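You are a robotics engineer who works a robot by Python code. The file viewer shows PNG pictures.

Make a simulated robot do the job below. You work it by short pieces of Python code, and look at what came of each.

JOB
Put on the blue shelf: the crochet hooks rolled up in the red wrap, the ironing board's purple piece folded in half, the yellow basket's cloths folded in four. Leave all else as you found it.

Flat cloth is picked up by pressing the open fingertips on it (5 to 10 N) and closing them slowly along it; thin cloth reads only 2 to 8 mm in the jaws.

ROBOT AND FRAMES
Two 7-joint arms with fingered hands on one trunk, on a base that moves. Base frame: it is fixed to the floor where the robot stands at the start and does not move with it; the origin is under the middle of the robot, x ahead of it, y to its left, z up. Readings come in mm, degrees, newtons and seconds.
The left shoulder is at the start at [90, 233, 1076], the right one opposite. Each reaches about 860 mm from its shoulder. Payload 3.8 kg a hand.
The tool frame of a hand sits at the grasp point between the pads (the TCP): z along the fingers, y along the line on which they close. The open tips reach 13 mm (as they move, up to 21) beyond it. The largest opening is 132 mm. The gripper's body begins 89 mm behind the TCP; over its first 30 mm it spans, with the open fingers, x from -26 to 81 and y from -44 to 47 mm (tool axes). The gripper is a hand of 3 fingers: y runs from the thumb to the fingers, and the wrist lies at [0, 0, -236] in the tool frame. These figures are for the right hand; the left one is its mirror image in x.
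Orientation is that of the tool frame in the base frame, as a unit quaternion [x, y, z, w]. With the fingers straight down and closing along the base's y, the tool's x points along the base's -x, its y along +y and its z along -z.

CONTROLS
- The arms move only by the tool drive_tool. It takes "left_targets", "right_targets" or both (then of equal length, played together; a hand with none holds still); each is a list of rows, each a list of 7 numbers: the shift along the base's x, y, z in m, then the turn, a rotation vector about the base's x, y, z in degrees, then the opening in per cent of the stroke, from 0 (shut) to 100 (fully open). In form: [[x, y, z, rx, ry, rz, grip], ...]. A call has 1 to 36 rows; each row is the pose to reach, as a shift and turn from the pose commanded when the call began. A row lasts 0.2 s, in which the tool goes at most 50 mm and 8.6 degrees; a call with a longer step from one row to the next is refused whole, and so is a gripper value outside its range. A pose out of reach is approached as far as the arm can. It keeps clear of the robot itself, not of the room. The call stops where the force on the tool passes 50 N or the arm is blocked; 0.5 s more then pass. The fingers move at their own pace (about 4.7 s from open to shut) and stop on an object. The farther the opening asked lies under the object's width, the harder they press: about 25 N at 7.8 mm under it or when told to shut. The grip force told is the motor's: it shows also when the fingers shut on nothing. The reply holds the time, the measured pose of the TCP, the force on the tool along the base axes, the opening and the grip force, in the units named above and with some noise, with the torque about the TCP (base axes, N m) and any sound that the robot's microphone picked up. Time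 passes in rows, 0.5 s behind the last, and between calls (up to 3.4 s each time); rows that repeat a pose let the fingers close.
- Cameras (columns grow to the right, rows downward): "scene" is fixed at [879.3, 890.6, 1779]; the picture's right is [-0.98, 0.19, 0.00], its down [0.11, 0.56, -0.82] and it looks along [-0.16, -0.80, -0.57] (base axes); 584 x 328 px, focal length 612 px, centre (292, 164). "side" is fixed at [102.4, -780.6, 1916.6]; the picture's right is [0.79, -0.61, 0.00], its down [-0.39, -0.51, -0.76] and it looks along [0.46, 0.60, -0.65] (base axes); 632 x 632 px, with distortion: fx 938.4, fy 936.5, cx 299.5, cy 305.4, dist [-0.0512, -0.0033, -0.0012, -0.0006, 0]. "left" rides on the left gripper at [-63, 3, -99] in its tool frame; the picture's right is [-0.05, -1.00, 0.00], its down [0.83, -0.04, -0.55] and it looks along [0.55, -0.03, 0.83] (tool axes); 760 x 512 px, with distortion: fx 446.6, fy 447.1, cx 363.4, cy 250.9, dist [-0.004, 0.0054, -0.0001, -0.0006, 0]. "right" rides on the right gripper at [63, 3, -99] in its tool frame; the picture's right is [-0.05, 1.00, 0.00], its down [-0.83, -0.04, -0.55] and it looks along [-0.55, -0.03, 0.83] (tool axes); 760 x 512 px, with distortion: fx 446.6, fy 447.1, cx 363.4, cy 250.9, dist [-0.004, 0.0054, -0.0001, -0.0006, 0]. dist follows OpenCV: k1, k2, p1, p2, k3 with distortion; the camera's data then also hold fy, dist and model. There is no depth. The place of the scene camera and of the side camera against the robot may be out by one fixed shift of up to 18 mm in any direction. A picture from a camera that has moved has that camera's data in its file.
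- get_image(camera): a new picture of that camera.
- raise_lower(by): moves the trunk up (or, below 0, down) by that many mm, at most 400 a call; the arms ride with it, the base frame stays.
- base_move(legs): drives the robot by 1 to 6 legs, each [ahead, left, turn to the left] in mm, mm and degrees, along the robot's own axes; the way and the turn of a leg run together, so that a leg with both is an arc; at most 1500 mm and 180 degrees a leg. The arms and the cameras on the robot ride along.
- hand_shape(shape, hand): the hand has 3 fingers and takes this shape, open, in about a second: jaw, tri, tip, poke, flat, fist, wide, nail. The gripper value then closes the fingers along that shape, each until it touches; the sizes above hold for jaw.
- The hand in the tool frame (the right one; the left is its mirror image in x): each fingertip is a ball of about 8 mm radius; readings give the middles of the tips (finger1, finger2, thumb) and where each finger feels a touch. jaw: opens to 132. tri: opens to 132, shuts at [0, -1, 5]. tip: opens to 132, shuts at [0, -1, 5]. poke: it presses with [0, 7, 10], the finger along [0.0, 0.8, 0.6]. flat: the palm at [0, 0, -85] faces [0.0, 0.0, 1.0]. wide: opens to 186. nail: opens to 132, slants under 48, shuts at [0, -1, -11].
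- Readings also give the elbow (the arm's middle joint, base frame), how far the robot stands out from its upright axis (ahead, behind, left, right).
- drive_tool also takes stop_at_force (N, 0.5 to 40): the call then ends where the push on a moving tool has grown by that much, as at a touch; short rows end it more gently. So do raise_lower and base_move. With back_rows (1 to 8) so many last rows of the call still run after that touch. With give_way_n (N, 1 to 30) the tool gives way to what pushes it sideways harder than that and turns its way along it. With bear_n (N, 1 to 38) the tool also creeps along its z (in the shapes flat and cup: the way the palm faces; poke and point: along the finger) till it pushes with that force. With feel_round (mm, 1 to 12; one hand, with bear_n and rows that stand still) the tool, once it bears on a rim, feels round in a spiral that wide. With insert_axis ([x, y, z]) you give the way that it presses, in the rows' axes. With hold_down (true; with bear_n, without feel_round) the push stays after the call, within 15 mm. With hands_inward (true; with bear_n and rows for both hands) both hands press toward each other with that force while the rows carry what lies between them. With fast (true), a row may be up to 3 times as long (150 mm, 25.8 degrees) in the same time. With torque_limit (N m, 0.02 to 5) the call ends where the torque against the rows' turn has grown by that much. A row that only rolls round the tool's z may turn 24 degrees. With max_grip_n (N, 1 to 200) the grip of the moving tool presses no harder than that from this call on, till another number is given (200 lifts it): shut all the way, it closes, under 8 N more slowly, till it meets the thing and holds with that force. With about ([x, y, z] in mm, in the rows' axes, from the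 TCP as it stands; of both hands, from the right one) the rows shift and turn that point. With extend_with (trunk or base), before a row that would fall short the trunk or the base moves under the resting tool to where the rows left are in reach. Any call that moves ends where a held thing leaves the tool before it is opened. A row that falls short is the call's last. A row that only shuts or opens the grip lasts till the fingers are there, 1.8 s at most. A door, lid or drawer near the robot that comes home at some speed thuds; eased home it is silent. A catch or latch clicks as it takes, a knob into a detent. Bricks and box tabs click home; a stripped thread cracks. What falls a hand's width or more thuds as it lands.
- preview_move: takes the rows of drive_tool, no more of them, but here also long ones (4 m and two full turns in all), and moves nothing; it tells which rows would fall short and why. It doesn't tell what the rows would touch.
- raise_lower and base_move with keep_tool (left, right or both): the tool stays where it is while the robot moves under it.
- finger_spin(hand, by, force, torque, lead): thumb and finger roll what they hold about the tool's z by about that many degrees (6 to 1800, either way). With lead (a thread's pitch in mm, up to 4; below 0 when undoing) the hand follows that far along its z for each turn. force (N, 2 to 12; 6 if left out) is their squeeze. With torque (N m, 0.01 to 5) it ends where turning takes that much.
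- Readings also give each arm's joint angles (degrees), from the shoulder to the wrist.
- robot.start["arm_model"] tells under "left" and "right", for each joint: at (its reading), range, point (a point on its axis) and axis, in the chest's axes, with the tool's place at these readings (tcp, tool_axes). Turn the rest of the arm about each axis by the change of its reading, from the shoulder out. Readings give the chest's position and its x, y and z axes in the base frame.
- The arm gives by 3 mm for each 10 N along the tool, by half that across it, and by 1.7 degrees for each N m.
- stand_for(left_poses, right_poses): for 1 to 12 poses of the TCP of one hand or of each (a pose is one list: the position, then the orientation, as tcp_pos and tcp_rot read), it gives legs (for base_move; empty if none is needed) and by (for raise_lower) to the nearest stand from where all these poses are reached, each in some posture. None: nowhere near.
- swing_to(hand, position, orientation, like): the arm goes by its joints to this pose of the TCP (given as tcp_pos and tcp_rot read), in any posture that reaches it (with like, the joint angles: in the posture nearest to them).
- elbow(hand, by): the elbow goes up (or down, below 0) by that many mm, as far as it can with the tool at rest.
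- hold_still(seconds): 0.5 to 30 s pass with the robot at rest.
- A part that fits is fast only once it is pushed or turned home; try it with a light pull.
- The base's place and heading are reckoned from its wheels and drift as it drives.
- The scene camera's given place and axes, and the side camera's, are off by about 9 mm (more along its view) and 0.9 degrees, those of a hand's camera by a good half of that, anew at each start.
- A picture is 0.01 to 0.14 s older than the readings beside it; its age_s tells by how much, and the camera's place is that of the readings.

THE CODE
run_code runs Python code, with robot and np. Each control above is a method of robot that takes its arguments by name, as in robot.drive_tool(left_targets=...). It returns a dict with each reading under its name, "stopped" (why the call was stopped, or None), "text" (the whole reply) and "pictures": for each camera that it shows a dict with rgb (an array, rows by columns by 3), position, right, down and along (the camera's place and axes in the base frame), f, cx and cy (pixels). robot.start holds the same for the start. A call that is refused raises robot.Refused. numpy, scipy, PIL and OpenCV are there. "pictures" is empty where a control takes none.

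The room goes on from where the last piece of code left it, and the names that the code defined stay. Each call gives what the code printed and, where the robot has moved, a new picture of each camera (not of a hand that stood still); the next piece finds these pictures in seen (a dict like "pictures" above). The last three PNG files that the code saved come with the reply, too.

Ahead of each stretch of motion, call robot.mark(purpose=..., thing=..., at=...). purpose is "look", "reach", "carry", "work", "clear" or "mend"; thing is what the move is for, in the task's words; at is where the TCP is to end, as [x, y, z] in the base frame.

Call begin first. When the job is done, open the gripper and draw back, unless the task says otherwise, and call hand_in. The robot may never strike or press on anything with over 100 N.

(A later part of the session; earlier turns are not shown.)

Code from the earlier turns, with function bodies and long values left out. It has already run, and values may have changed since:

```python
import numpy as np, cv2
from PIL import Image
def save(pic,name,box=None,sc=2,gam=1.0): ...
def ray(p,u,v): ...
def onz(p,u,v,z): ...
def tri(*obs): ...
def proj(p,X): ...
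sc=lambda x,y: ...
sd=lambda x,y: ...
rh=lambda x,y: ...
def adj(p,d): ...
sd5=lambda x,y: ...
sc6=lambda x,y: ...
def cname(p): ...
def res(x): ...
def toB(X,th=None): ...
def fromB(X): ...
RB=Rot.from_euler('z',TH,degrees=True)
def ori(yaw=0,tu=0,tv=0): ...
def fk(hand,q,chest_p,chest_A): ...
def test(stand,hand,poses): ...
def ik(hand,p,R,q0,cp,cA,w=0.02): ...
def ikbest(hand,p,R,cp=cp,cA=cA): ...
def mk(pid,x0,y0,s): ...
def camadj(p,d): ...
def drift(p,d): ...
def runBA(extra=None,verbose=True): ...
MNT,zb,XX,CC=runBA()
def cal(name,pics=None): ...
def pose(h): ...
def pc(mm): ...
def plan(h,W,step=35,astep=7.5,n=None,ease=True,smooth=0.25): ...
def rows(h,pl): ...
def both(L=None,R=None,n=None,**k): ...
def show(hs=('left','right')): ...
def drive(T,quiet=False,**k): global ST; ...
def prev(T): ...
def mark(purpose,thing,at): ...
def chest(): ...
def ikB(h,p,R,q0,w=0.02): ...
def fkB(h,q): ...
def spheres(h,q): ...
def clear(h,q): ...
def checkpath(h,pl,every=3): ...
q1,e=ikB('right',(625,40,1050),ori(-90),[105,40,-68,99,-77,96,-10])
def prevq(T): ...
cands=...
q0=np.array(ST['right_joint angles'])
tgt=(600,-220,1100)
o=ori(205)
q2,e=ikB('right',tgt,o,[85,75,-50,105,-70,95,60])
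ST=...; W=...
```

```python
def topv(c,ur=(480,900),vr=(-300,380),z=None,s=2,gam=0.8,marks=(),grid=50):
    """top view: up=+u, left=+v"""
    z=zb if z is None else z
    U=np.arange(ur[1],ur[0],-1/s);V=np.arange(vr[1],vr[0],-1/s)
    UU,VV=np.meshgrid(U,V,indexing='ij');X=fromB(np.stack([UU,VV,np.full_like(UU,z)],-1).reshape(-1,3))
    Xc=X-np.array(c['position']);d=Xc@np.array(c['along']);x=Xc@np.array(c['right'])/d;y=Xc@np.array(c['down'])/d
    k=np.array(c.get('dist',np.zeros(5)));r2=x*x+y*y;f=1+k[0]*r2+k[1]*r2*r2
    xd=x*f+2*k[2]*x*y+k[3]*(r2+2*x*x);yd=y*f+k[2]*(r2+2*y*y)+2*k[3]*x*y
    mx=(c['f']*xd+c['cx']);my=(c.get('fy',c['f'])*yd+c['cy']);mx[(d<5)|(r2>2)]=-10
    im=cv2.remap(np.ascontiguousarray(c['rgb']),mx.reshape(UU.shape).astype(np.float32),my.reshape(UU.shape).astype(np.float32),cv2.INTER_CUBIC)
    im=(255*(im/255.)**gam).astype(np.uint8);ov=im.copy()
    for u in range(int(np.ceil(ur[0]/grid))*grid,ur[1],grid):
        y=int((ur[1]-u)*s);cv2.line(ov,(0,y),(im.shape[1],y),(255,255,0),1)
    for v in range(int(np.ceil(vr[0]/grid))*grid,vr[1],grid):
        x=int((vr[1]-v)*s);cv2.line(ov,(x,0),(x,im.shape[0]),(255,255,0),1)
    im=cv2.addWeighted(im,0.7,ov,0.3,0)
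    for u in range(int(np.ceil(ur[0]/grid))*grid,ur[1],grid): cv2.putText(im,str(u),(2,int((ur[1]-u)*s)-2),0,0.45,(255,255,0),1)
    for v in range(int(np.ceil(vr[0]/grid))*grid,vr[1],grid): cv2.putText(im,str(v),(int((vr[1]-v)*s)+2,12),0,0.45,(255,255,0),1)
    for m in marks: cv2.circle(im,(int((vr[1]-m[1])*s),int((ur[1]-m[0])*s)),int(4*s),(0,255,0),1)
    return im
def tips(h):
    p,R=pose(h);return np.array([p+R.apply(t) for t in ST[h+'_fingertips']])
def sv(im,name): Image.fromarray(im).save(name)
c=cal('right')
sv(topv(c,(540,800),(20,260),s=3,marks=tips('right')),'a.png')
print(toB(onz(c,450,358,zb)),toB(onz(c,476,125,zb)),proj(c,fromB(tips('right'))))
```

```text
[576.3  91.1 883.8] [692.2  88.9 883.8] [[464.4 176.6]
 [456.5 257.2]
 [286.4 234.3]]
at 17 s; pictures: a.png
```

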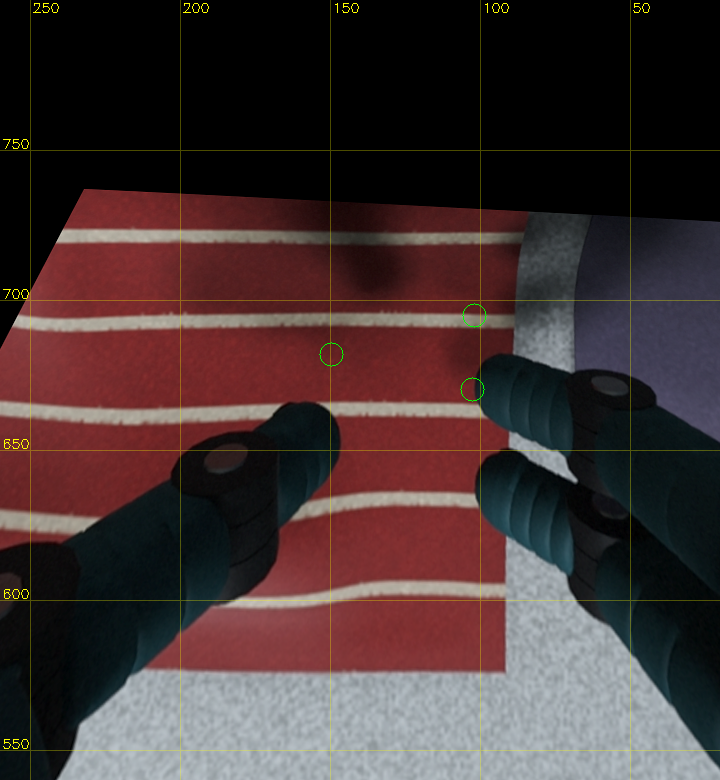

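```python
def still(h,gs,dz=None): 
    dz=dz if dz is not None else [0]*len(gs)
    return {h+'_targets':[[0,0,float(d)/1000,0,0,0,float(g)] for g,d in zip(gs,dz)]}
mark("reach","red wrap",(682,124,897))
drive(both(R=[((682,124,904),None,None)],step=12),stop_at_force=4)
drive(still('right',[pc(34)]*4+[pc(g) for g in(30,26,22,18,14,10,6,2,0,0,0)]),bear_n=6)
```

```text
t 18.8 stopped: None
right B [682.2 125.2 903.5] z [-0.0, -0.0, -1.0] y [0.0, -1.0, 0.0] F [-0.2  0.1  0. ] gap 33.6 grip 0.0 
   q [96.1, 14.5, -72.9, 67.9, -95.4, 88.2, -18.3] elbow [ 562.  -147.7 1151.9] tips [[11.8, 24.6, 5.0], [-11.5, 25.5, 5.2], [-0.1, -26.2, 4.2]]
  > right joints allow a turn about the tool's z of: [190.0, -150.0]
t 24.4 stopped: None
right B [682.1 124.5 895.2] z [-0.0, -0.0, -1.0] y [-0.0, -1.0, 0.0] F [-0.2 -1.6  6.3] gap 5.1 grip 25.2 
   q [95.4, 14.3, -73.5, 67.7, -95.9, 87.4, -18.4] elbow [ 560.9 -148.  1148.1] tips [[11.9, 6.6, 3.2], [-11.2, 4.8, 2.8], [-0.2, -4.8, 0.8]]
  > left_mean force: [-0.16, 0.09, 0.03]
  > right_mean force: [-0.28, -0.57, 5.06]
  > right joints allow a turn about the tool's z of: [190.0, -150.0]
at 24 s; pictures: scene, right, side
```

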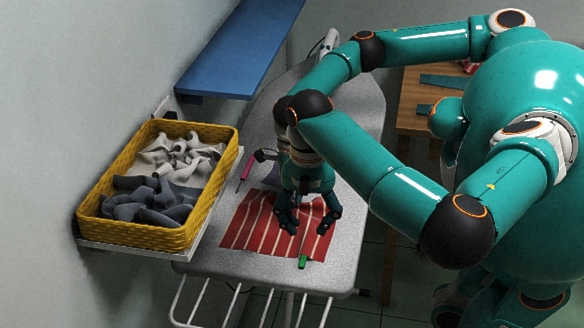

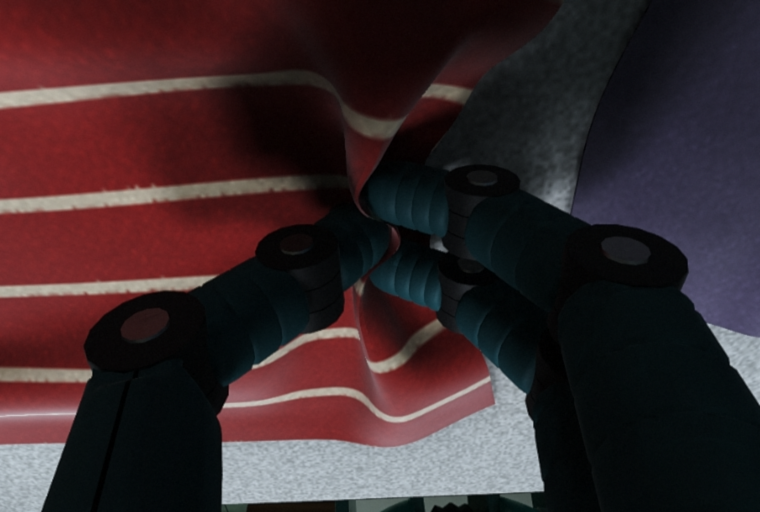

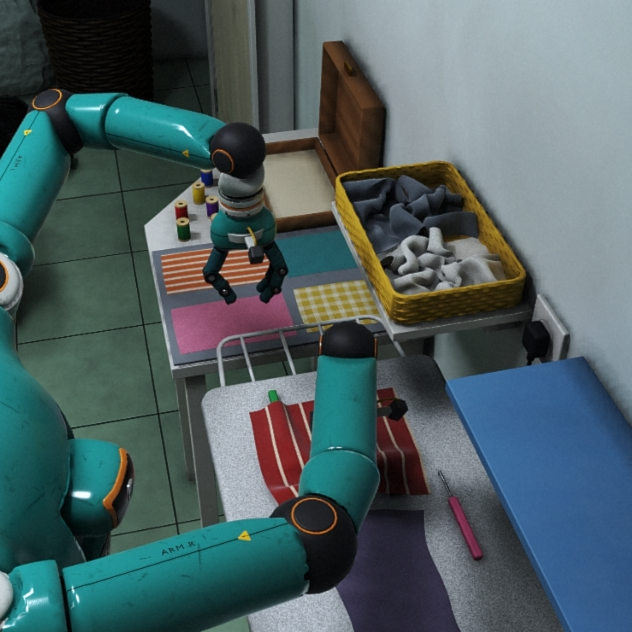

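```python
mark("work","red wrap",(640,0,900))
drive(both(R=[((680,122,925),None,None),((668,95,955),None,None)],step=12))
save(seen['side'],'a.png',(190,330,560,632),3)
```

```text
t 26.4 stopped: None
right B [667.9  95.7 952.5] z [-0.0, 0.0, -1.0] y [-0.0, -1.0, -0.0] F [-0.   0.1 -0.3] gap 4.6 grip 25.4 
   q [98.1, 22.2, -70.2, 79.0, -92.1, 92.3, -14.2] elbow [ 566.5 -185.9 1177.9] tips [[11.9, 5.0, 2.6], [-11.2, 4.8, 2.8], [-0.2, -4.8, 0.8]]
  > right joints allow a turn about the tool's z of: [190.0, -150.0]
at 26 s; pictures: scene, right, side, a.png
```

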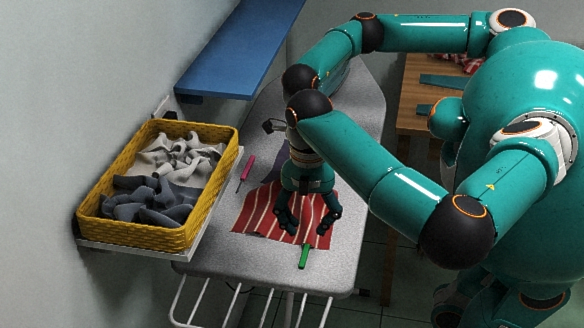

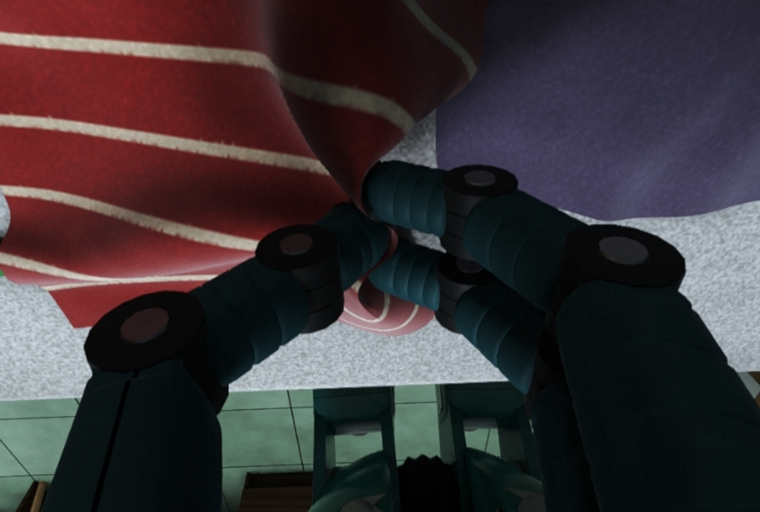

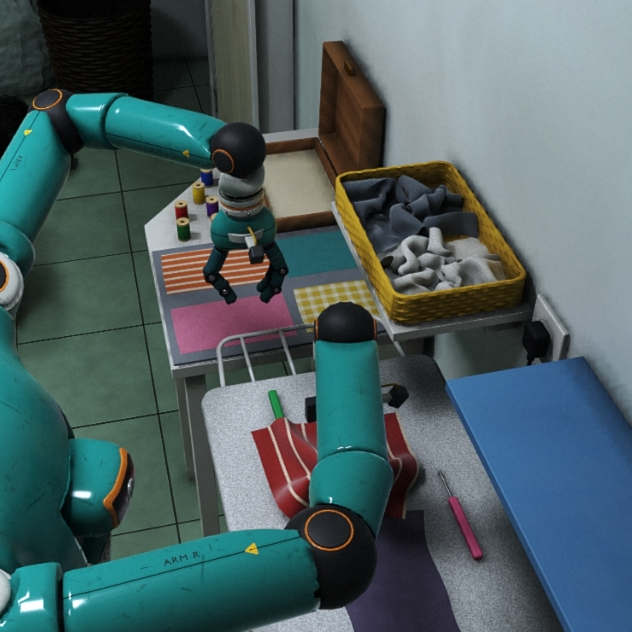

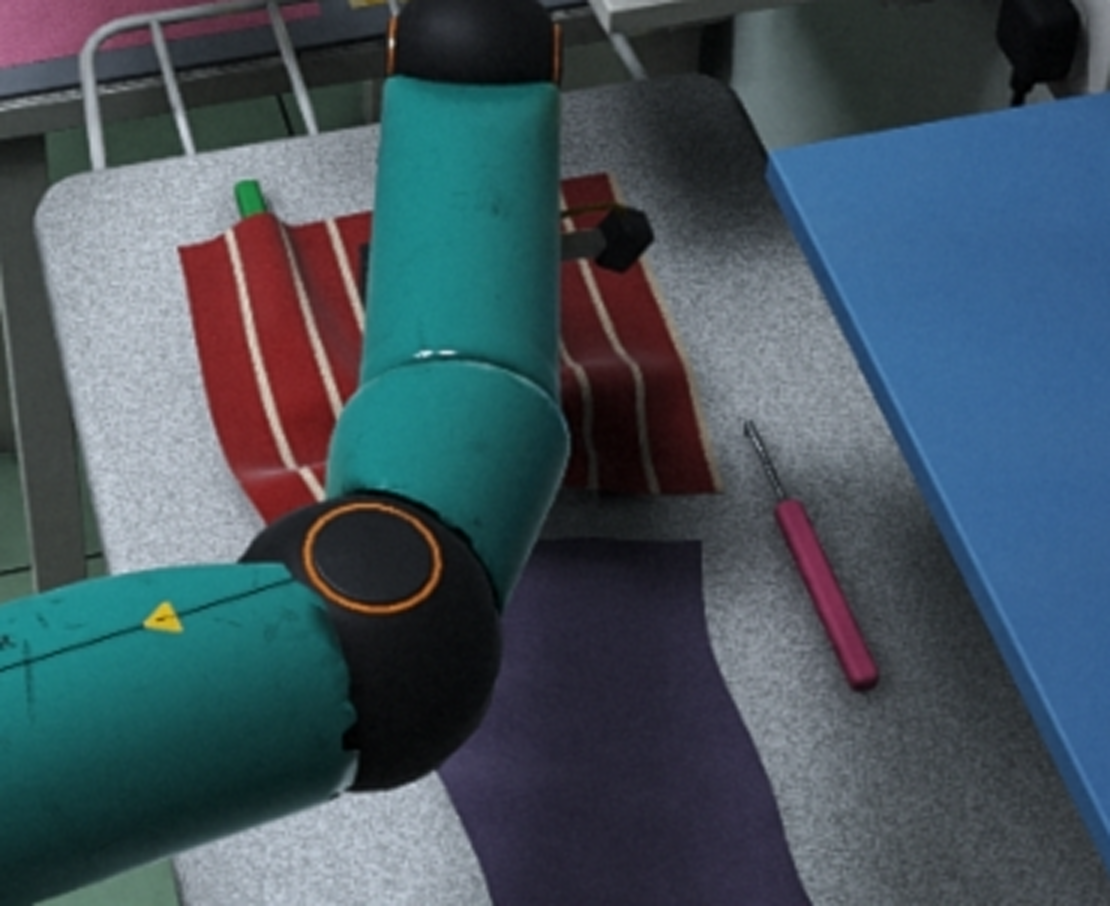

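```python
print(ST['pictures'].keys())
save(seen['side'],'a.png',(230,380,500,600),5,0.8)
save(seen['scene'],'b.png',(210,110,380,290),6,0.8)
```

```text
dict_keys([])
at 26 s; pictures: a.png, b.png
```

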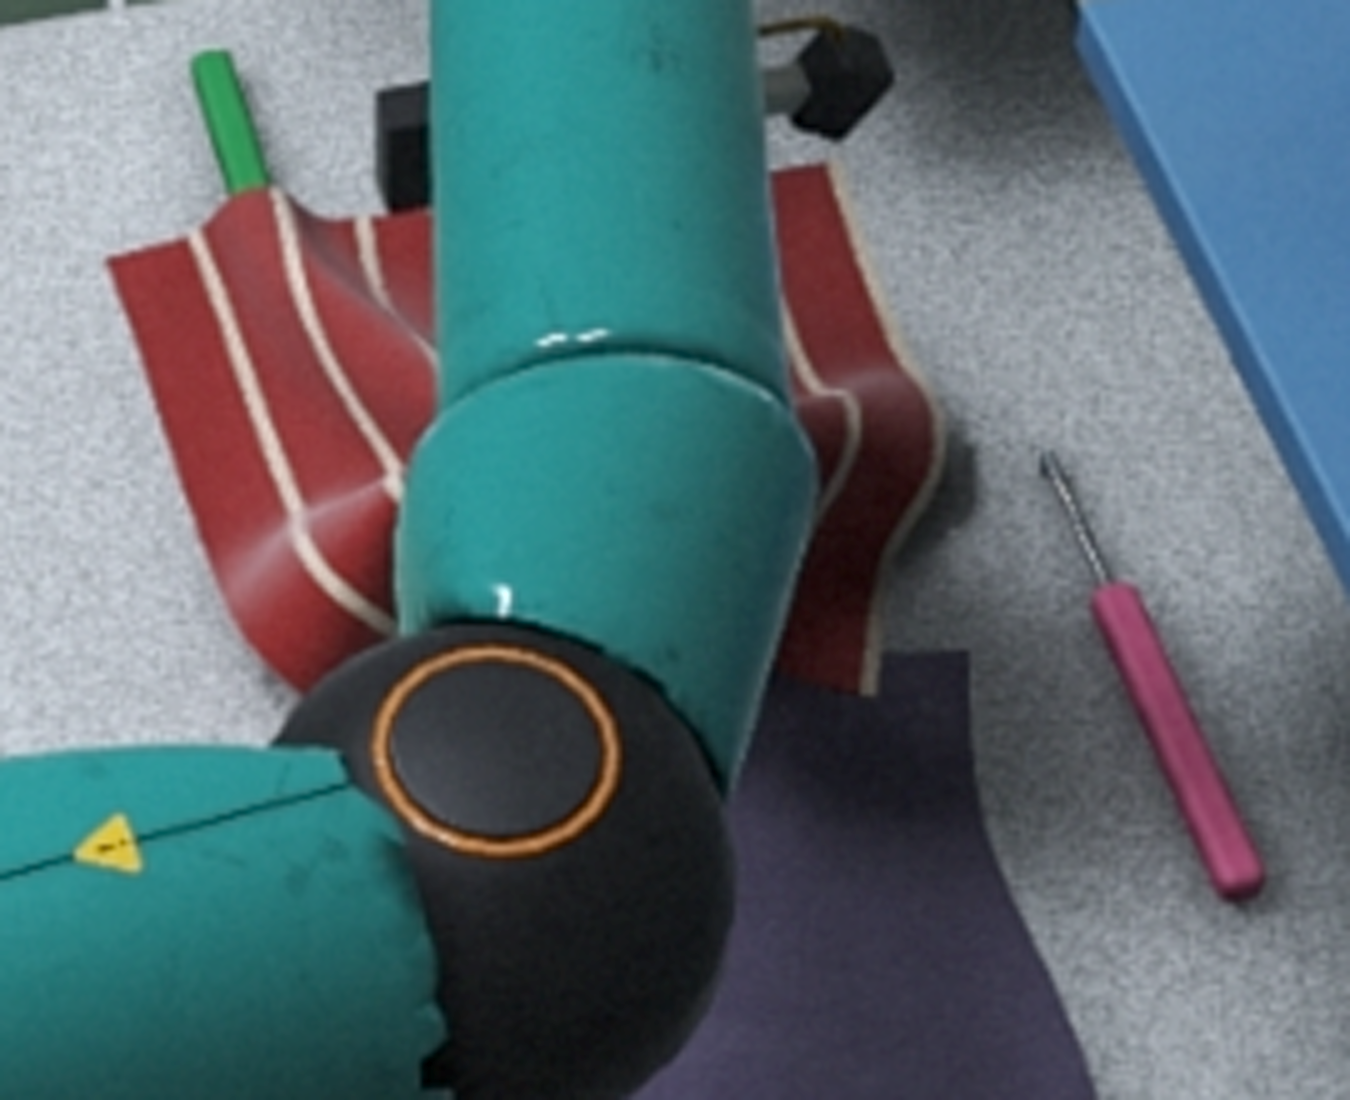

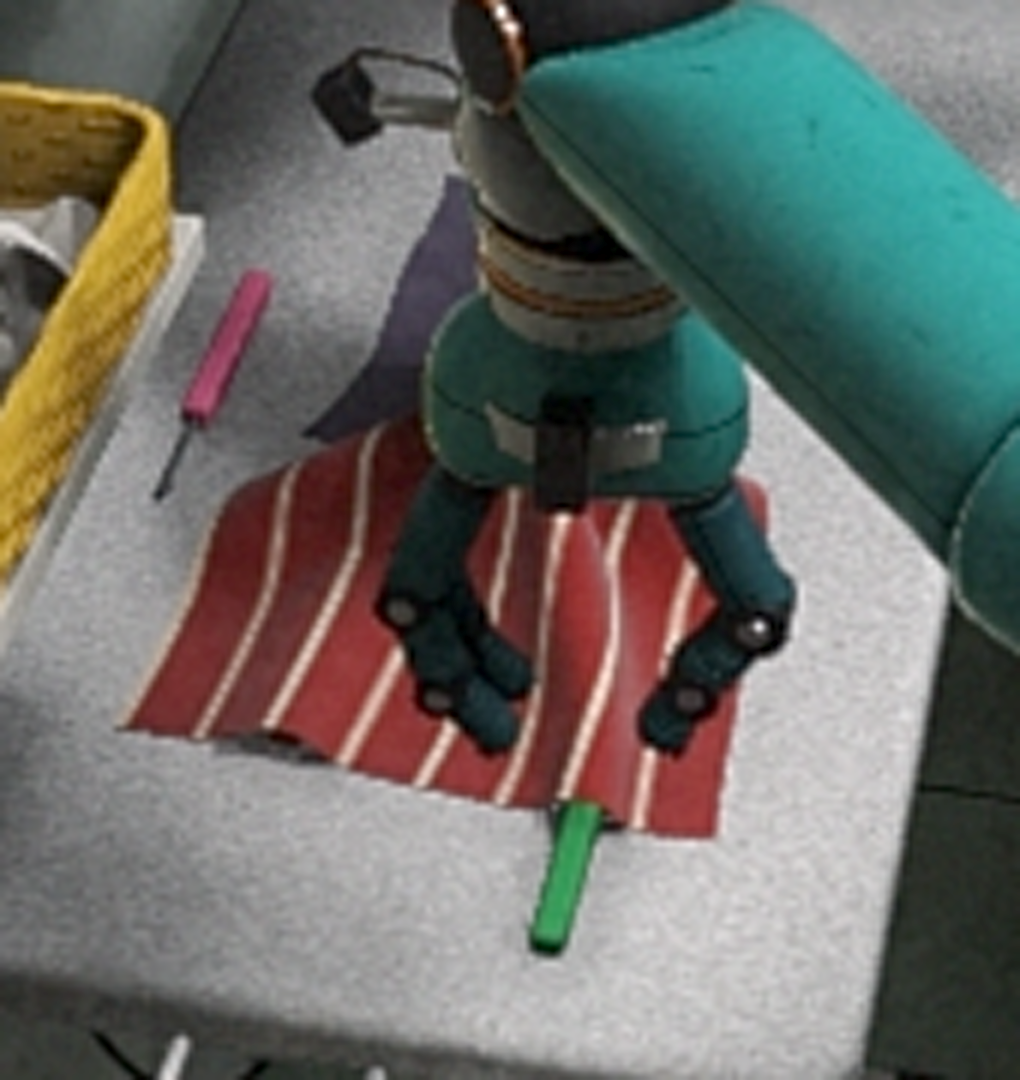

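```python
mark("work","red wrap",(640,12,902))
drive(both(R=[((650,45,940),None,None),((640,12,902),None,None)],step=12))
```

```text
t 29.1 stopped: None
right B [640.   11.7 902.1] z [-0.0, -0.0, -1.0] y [0.0, -1.0, 0.0] F [0.1 0.2 0.1] gap 4.6 grip 24.7 
   q [89.1, 35.9, -72.3, 97.8, -95.9, 88.6, -10.9] elbow [ 555.5 -274.9 1149. ] tips [[11.9, 5.0, 2.6], [-11.2, 4.8, 2.8], [-0.2, -4.8, 0.8]]
  > right joints allow a turn about the tool's z of: [190.0, -160.0]
at 29 s; pictures: scene, right, side
```

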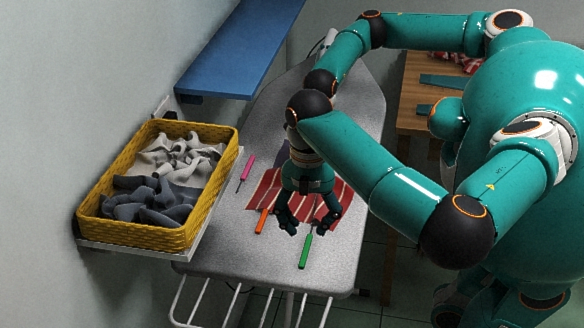

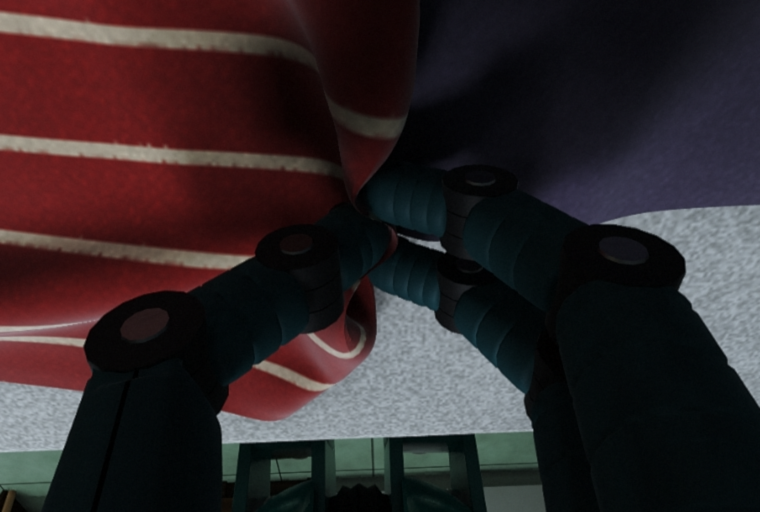

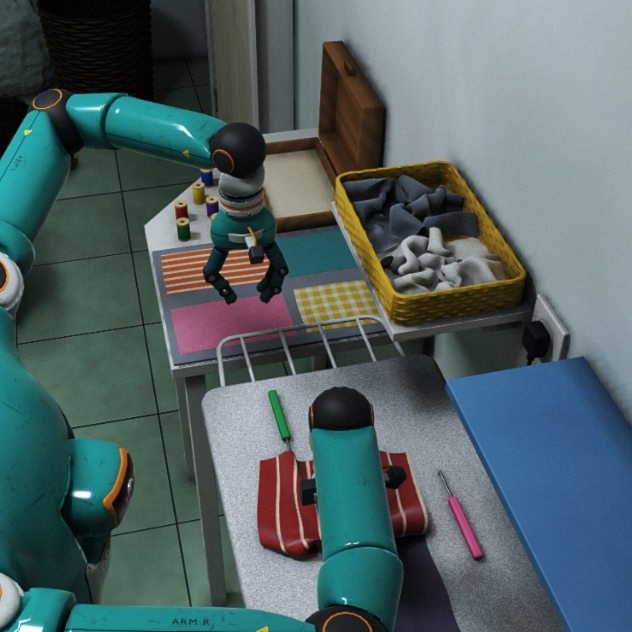

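```python
mark("clear","red wrap",(620,-170,1030))
drive(both(R=[((640,10,900),None,pc(20),1),((640,6,903),None,pc(40),1.2)],ease=False),quiet=True)
drive(both(R=[((638,-5,950),None,None,16),((620,-170,1030),ori(225),None)],step=30))
```

```text
t 33.9 stopped: None
right B [ 619.4 -170.6 1029.7] z [-0.0, 0.0, -1.0] y [-0.7, -0.71, -0.0] F [ 0.   0.2 -0.6] gap 38.4 grip 0.0 
   q [89.7, 69.4, -59.8, 114.2, -79.7, 97.1, 20.0] elbow [ 469.8 -426.1 1223.8] tips [[12.0, 28.2, 5.0], [-11.6, 28.1, 6.2], [-0.4, -29.1, 3.7]]
  > right joints allow a turn about the tool's z of: [150.0, -190.0]
at 34 s; pictures: scene, right, side
```

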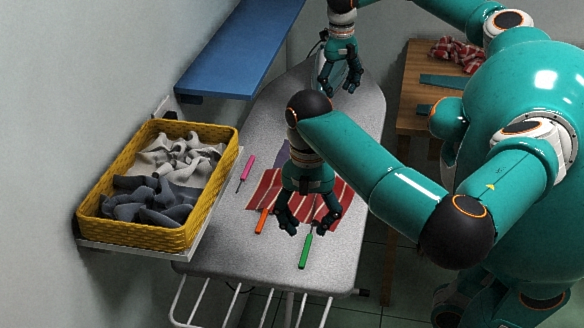

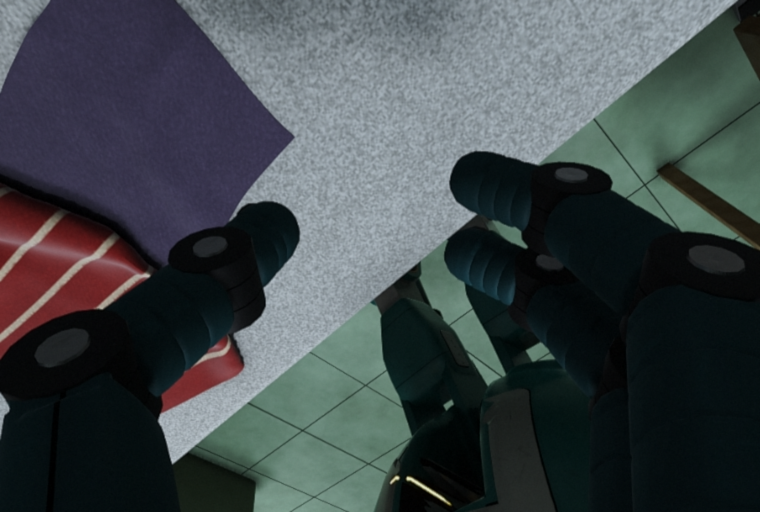

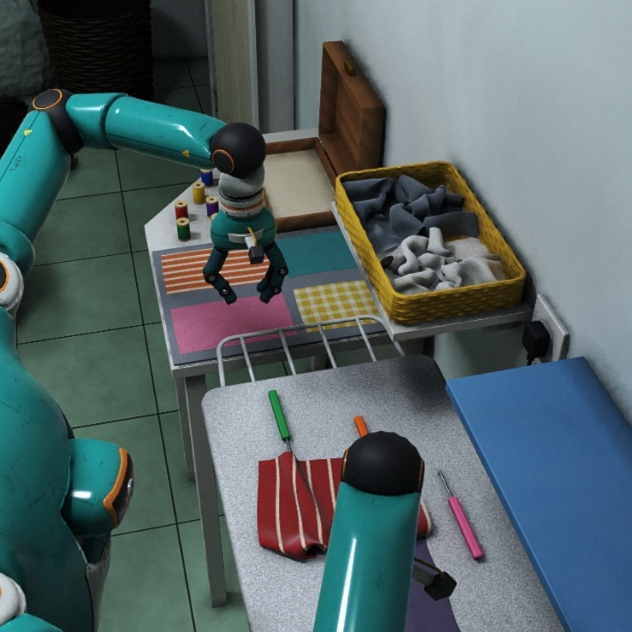

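```python
save(seen['side'],'a.png',(230,380,500,600),5,0.8)
save(seen['right'],'b.png',(0,100,330,460),3,0.8)
sv(np.hstack([topv(cal('side'),(490,850),(-150,340),s=1.6),topv(cal('scene'),(490,850),(-150,340),s=1.6)]),'c.png')
```

```text
at 34 s; pictures: a.png, b.png, c.png
```

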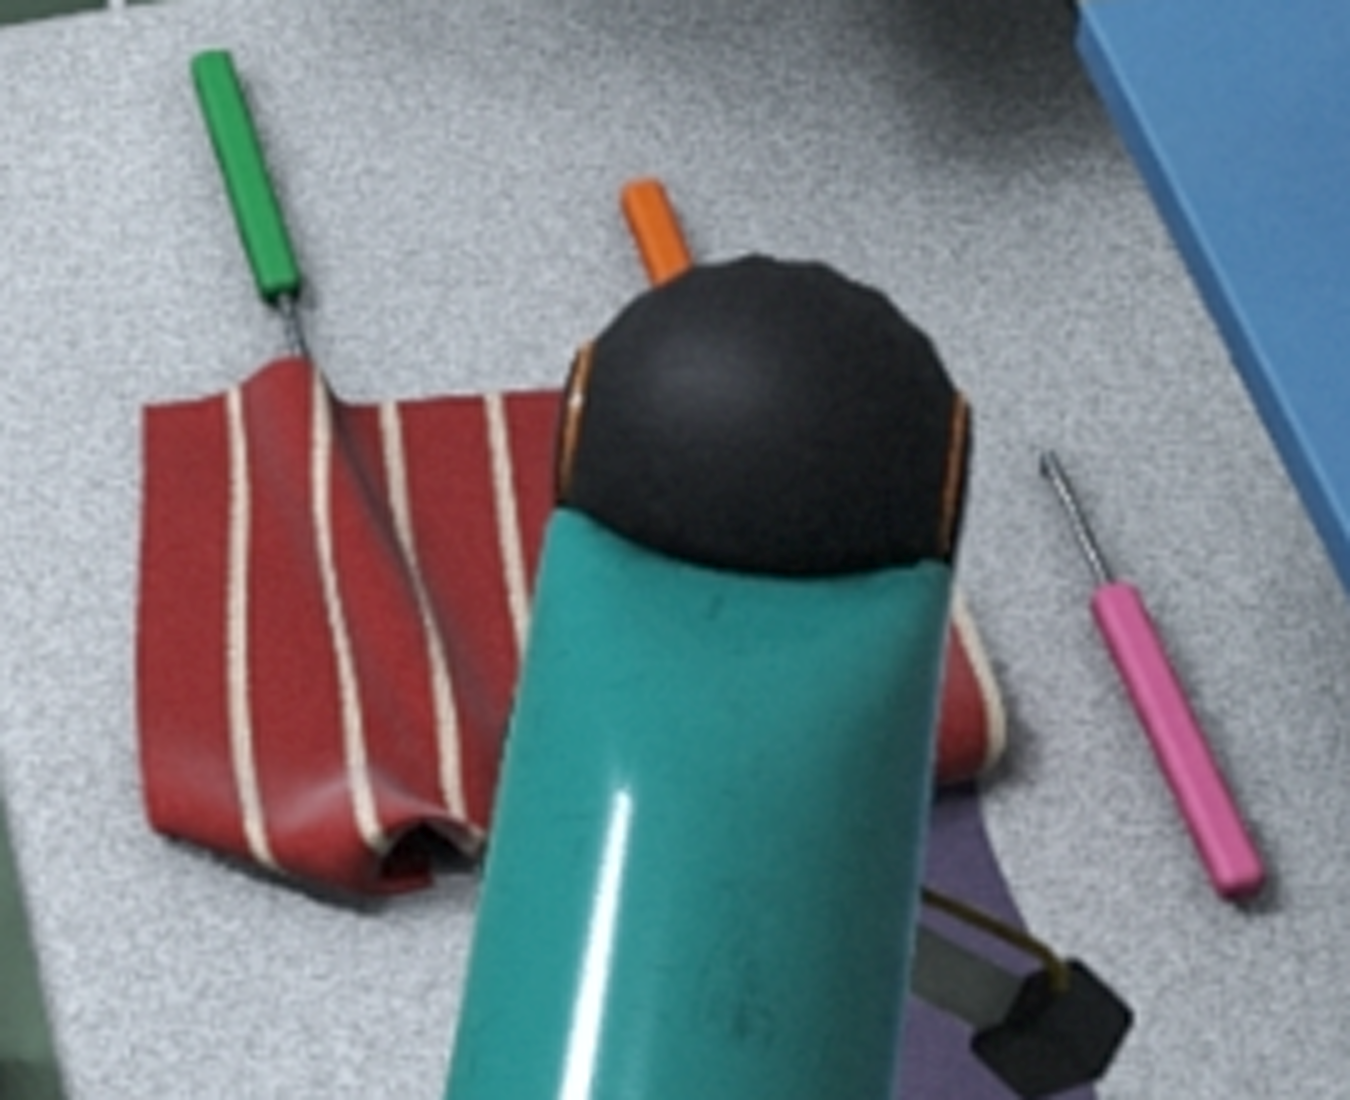

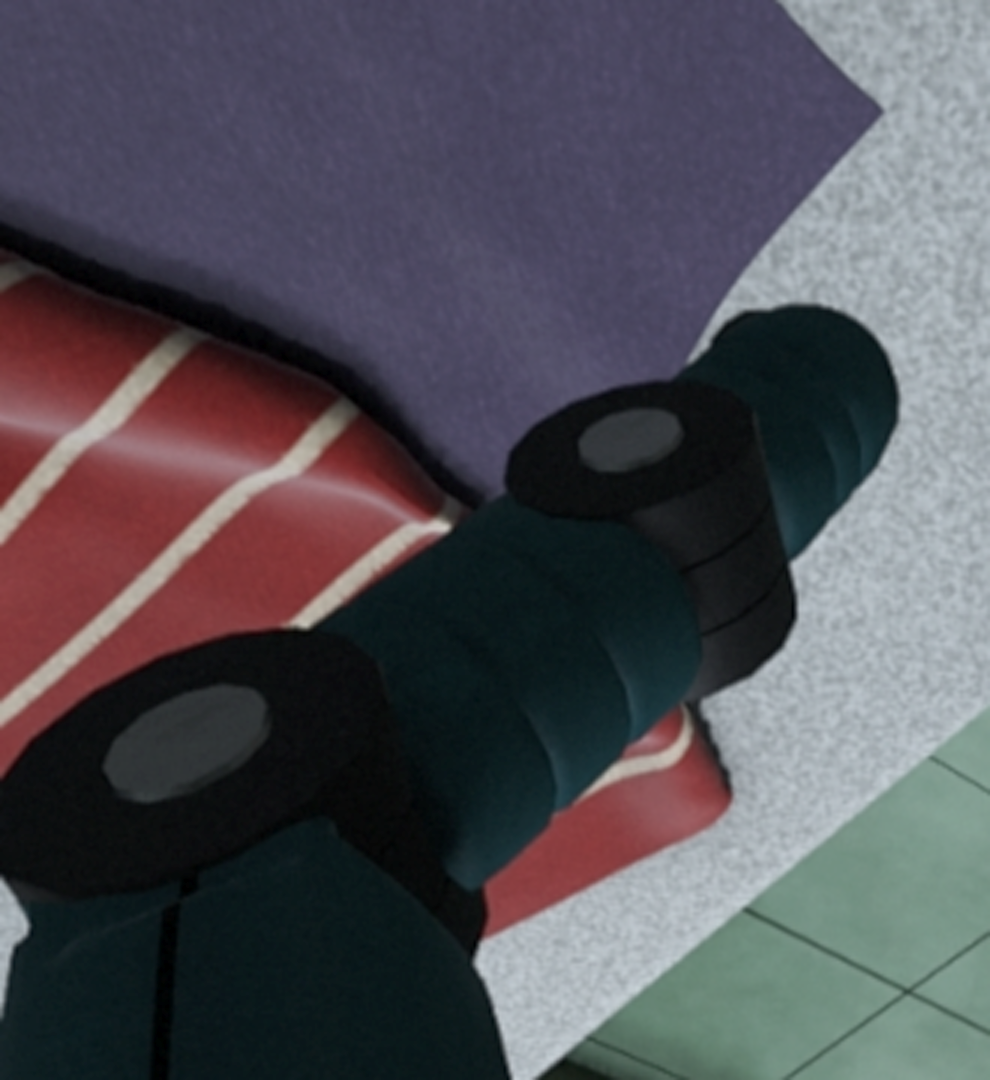

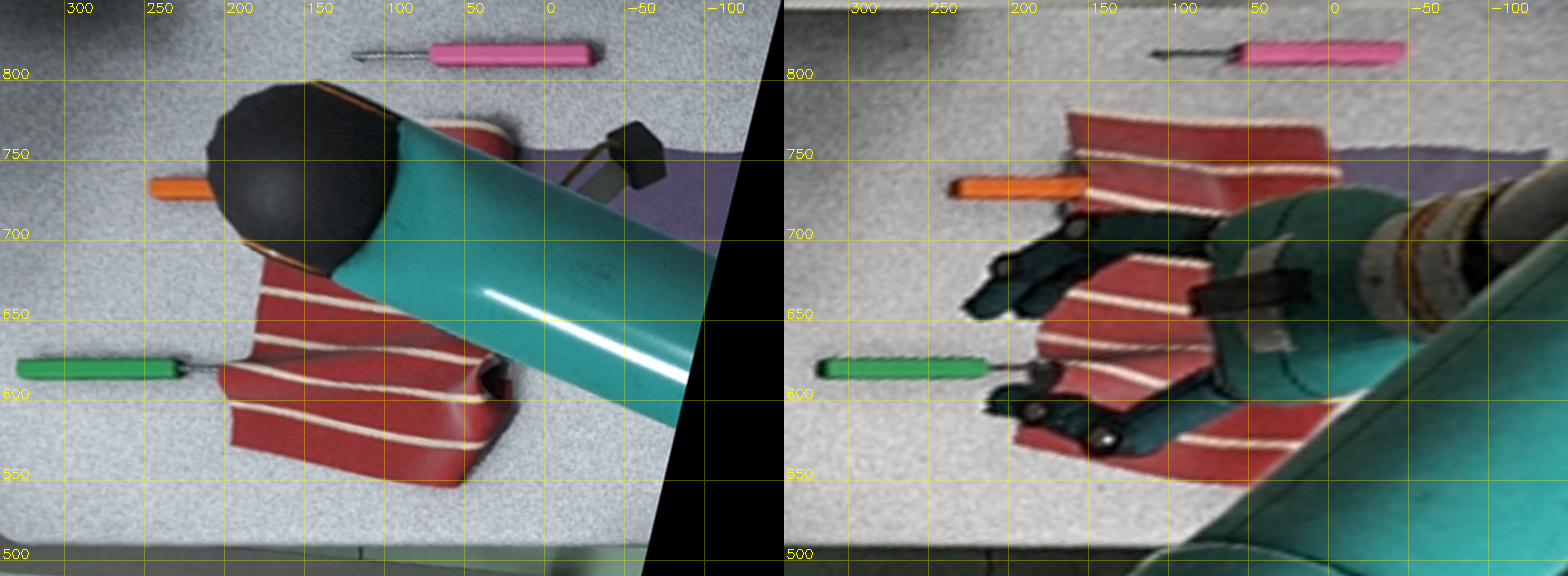

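```python
def overlay(name,box,sc,pics=None,gam=0.8,extra=()):
    c=cal(name,pics);im=c['rgb'][box[1]:box[3],box[0]:box[2]]
    im=cv2.resize(np.ascontiguousarray(im),None,fx=sc,fy=sc,interpolation=cv2.INTER_CUBIC);im=(255*(im/255.)**gam).astype(np.uint8)
    def px(X): return ((proj(c,fromB(X))-box[:2]+.5)*sc-.5)
    for h in('left','right'):
        L=[(t,8,'tip') for t in tips(h)]+[s for s in spheres(h,ST[h+'_joint angles']) if s[2]!='fing']
        for X,rr,nm in L:
            d=(fromB(X)-c['position'])@c['along']
            if d>30: cv2.circle(im,tuple(int(a) for a in px(X)[0]),int(rr*c['f']/d*sc),(255,255,0) if nm!='tip' else (255,0,255),1)
    for X in extra: cv2.circle(im,tuple(int(a) for a in px(X)[0]),4,(0,255,0),1)
    return im
sv(overlay('side',(150,100,340,330),5),'a.png')
sv(overlay('scene',(240,0,420,250),5),'b.png')
```

```text
at 34 s; pictures: a.png, b.png
```

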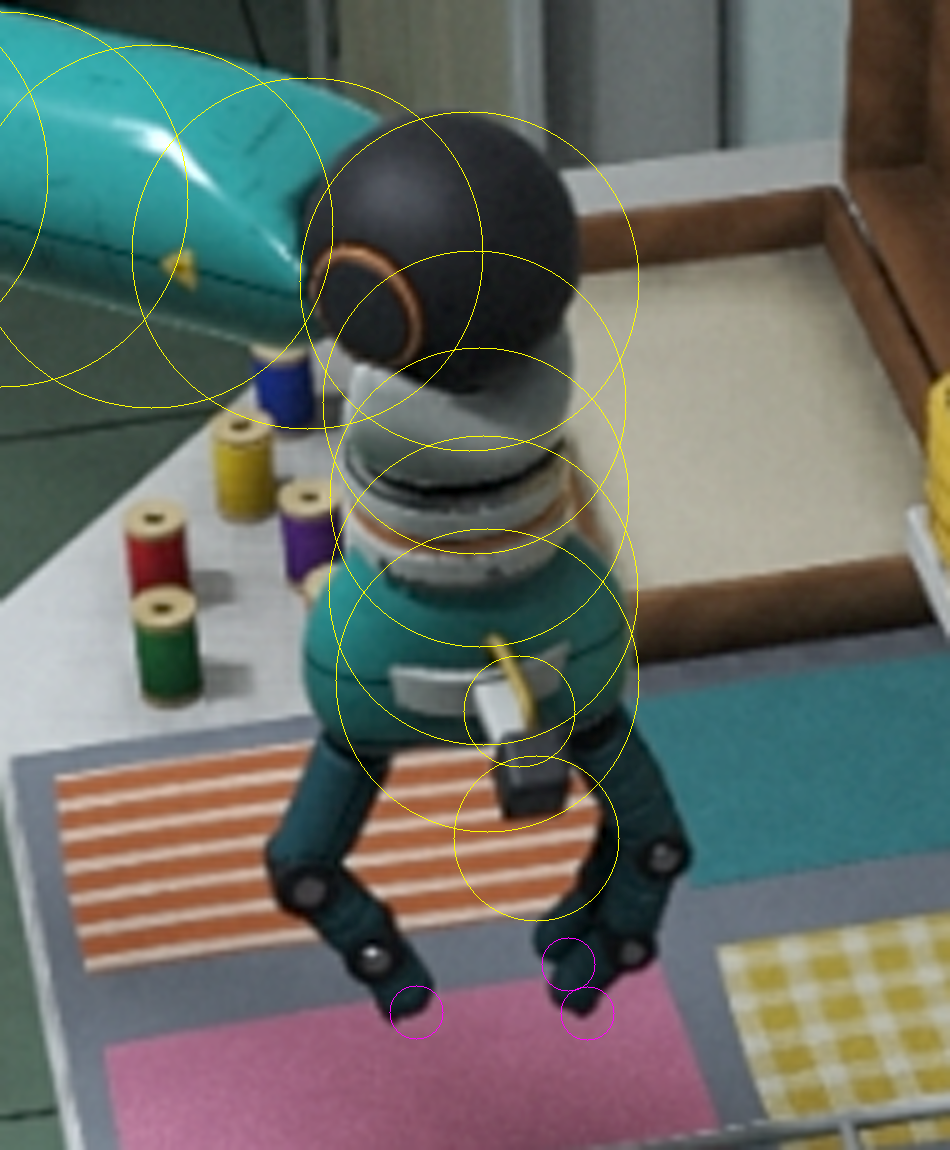

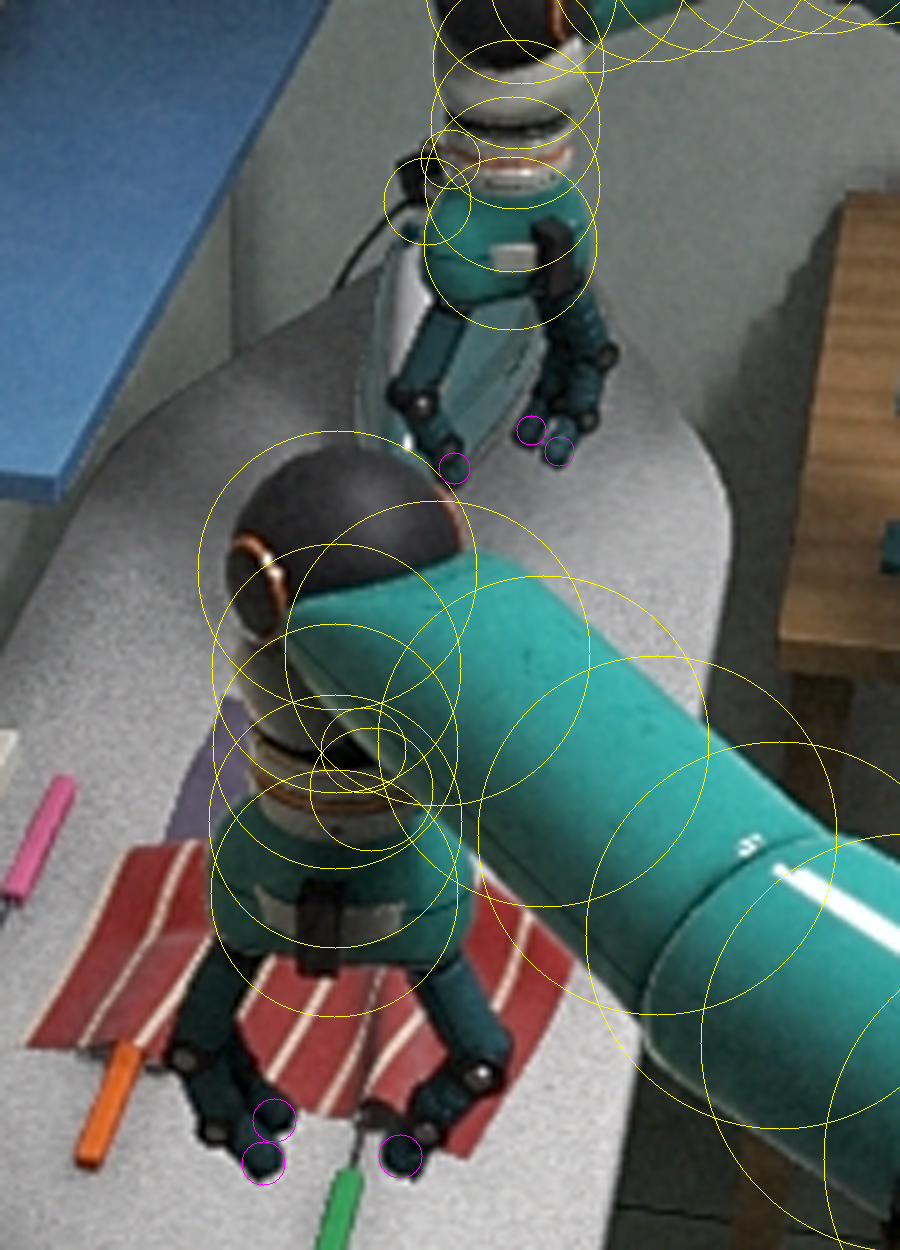

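```python
def spheres(h,q):
    T,R,pp=fkB(h,q);M=R.as_matrix();s=1 if h=='right' else -1;out=[]
    for a in np.linspace(0,1,9): out.append((pp[3]*(1-a)+pp[5]*a,50-12*a,'fore'))
    for z,rr in((-205,34),(-175,33),(-145,33)): out.append((T+M@[0,0,z],rr,'hand'))
    for y in(-20,20): out.append((T+M@[0,y,-112],28,'palm'))
    out.append((T+M@[s*68,0,-106],18,'cam'));out.append((T+M@[s*50,0,-120],15,'cam'))
    for y in(-45,45): out.append((T+M@[0,y,-45],22,'fing'))
    out.append((T+M@[0,0,-5],20,'fing'))
    return out
def fresh(*names):
    return {n:robot.get_image(camera=n)['pictures'][n] for n in names}
W=[((680,250,975),ori(0,4),None),((728,208,930),ori(0,6),None)]
checkpath('left',plan('left',W,step=25))
mark("reach","orange crochet hook",(732,208,895))
drive(both(L=W,step=25))
F=fresh('left');c=cal('left',F)
sv(topv(c,(590,800),(140,350),z=zb+11,s=4,marks=tips('left')),'a.png')
```

```text
0 [ 605.   361.  1036.4] [  80.   90.  -54.  117.  -77.   95. -132.] 0.0 (87, 'fing', 'bshelf')
3 [ 639.4  305.2 1009. ] [  82.   78.  -57.  114.  -83.   94. -124.] 0.0 (55, 'fing', 'bshelf')
6 [678.2 252.2 976.5] [  83.   66.  -61.  107.  -91.   92. -120.] 0.0 (34, 'fing', 'bshelf')
9 [721.  213.5 936.7] [  83.   57.  -64.   98.  -98.   89. -121.] 0.0 (5, 'palm', 'bshelf')
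10 [728. 208. 930.] [  83.   55.  -65.   96.  -99.   88. -121.] 0.0 (3, 'palm', 'bshelf')
t 36.5 stopped: None
left B [728.1 207.5 930.1] z [0.1, 0.0, -1.0] y [1.0, -0.0, 0.1] F [-0.4  0.2  0.1] gap 31.4 grip 0.2 
   q [82.6, 54.3, -63.8, 95.3, -98.9, 89.0, -121.7] elbow [ 524.7  444.3 1158. ] tips [[-12.1, 22.8, 5.2], [11.3, 22.1, 5.3], [-1.0, -25.3, 4.3]]
  > left joints allow a turn about the tool's z of: [50.0, -300.0]
at 36 s; pictures: scene, left, side, a.png
```

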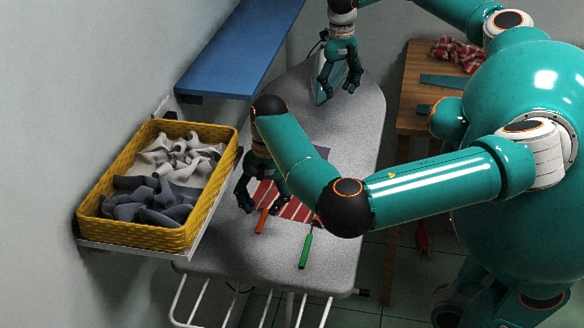

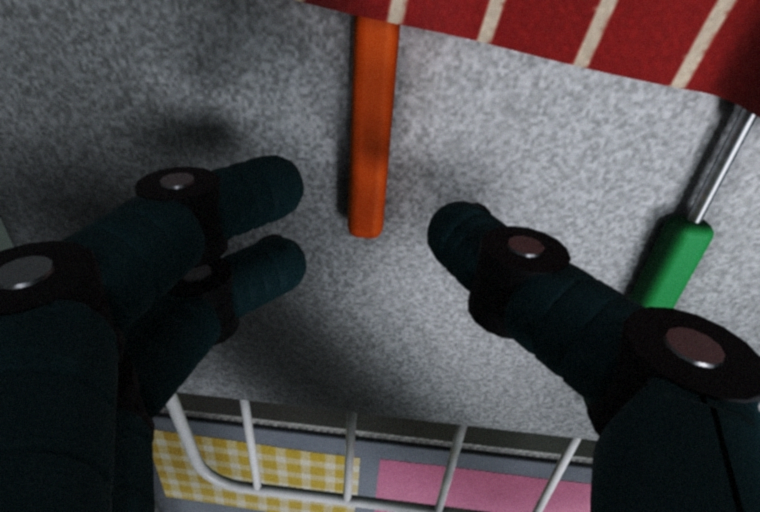

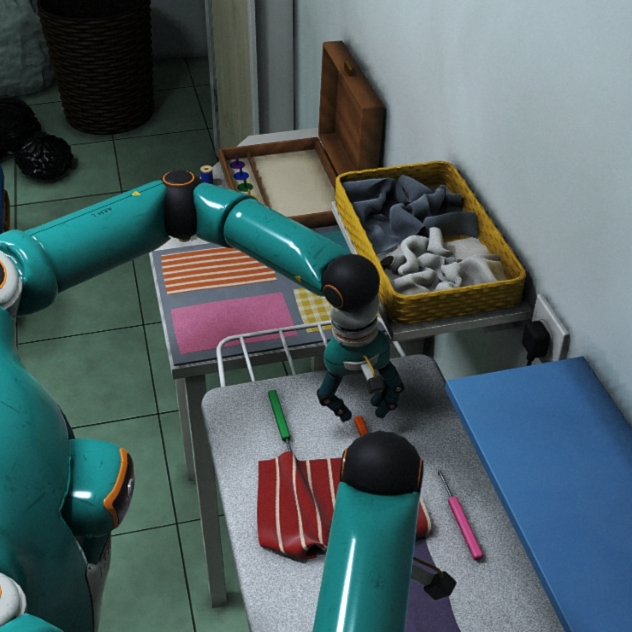

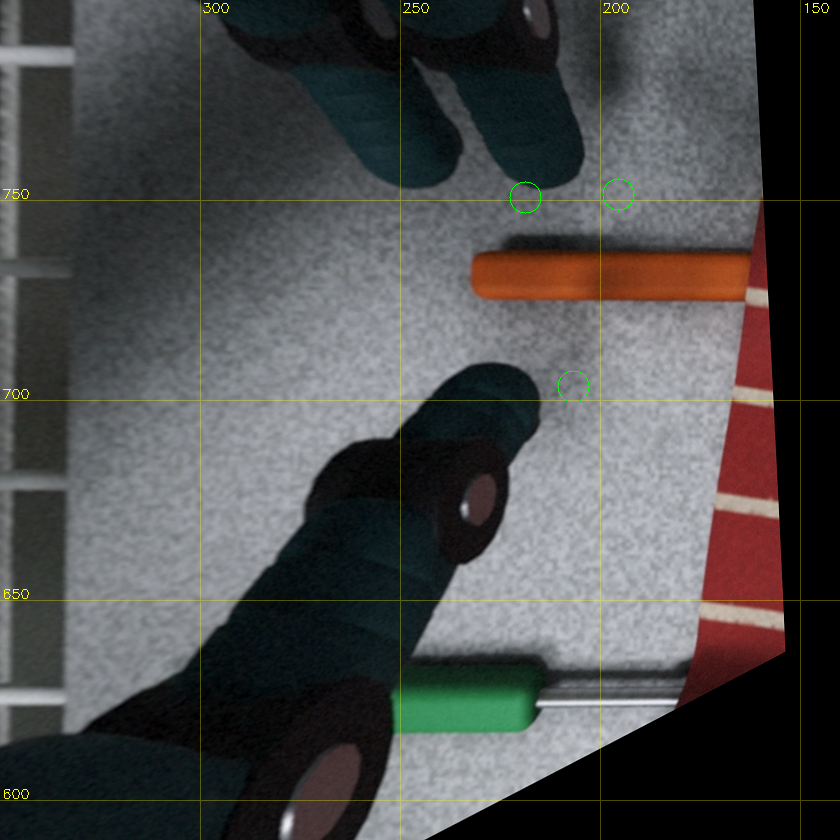

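```python
def minclear(h,pl):
    q=np.array(ST[h+'_joint angles']);best=(1e9,);em=0
    for i in range(len(pl[0])):
        q,e=ikB(h,pl[0][i],pl[1][i],q);em=max(em,e);c=clear(h,q)+(i,)
        if c[0]<best[0]: best=c
    return best,round(float(em),1)
def go(L=None,R=None,minc=8,n=None,step=30,astep=7.5,ease=True,quiet=False,**k):
    T=both(L=L,R=R,n=n,step=step,astep=astep,ease=ease)
    for h,W in(('left',L),('right',R)):
        if W:
            c,e=minclear(h,plan(h,W,step=step,astep=astep,ease=ease))
            if not quiet: print(h,'clear',c,'ikerr',e)
            if c[0]<minc: raise RuntimeError(f'clearance {h} {c}')
    t=robot.preview_move(**T)['text']
    if 'short' in t: raise RuntimeError(t)
    return drive(T,quiet=quiet,**k)
go(L=[((730.5,203,903),None,None)],step=12,minc=2,stop_at_force=3)
drive(still('left',[pc(31)]*2+[pc(g) for g in(24,17,10,3,0,0)]),bear_n=2.5,max_grip_n=12)
```

```text
left clear (6, 'palm', 'bshelf', 0) ikerr 0.0
t 38.0 stopped: None
left B [730.7 202.8 903.4] z [0.1, 0.0, -0.99] y [0.99, -0.0, 0.1] F [-0.5  0.3  0.2] gap 31.4 grip 0.0 
   q [80.7, 52.6, -65.2, 93.9, -101.2, 86.6, -121.8] elbow [ 525.8  439.5 1144.9] tips [[-12.1, 22.8, 5.2], [11.3, 22.1, 5.3], [-1.0, -25.3, 4.3]]
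  > left joints allow a turn about the tool's z of: [50.0, -300.0]
t 41.9 stopped: None
left B [731.4 203.3 897.7] z [0.1, 0.0, -0.99] y [0.99, -0.0, 0.1] F [-0.3  0.1  3.4] gap 5.2 grip 11.2 
   q [80.2, 52.4, -65.5, 93.7, -101.7, 86.1, -122.0] elbow [ 525.6  439.3 1142. ] tips [[-11.5, 7.9, 3.9], [11.7, 7.9, 4.1], [0.0, -6.5, 1.9]]
  > left_mean force: [-0.48, 0.36, 1.07]
  > left_touch: [[-8.0, 6.0, 12.5], [14.5, 6.9, 12.4], [-3.3, -7.1, 11.4]]
  > right_mean force: [0.14, 0.1, -0.18]
  > left joints allow a turn about the tool's z of: [50.0, -310.0]
at 42 s; pictures: scene, left, side
```

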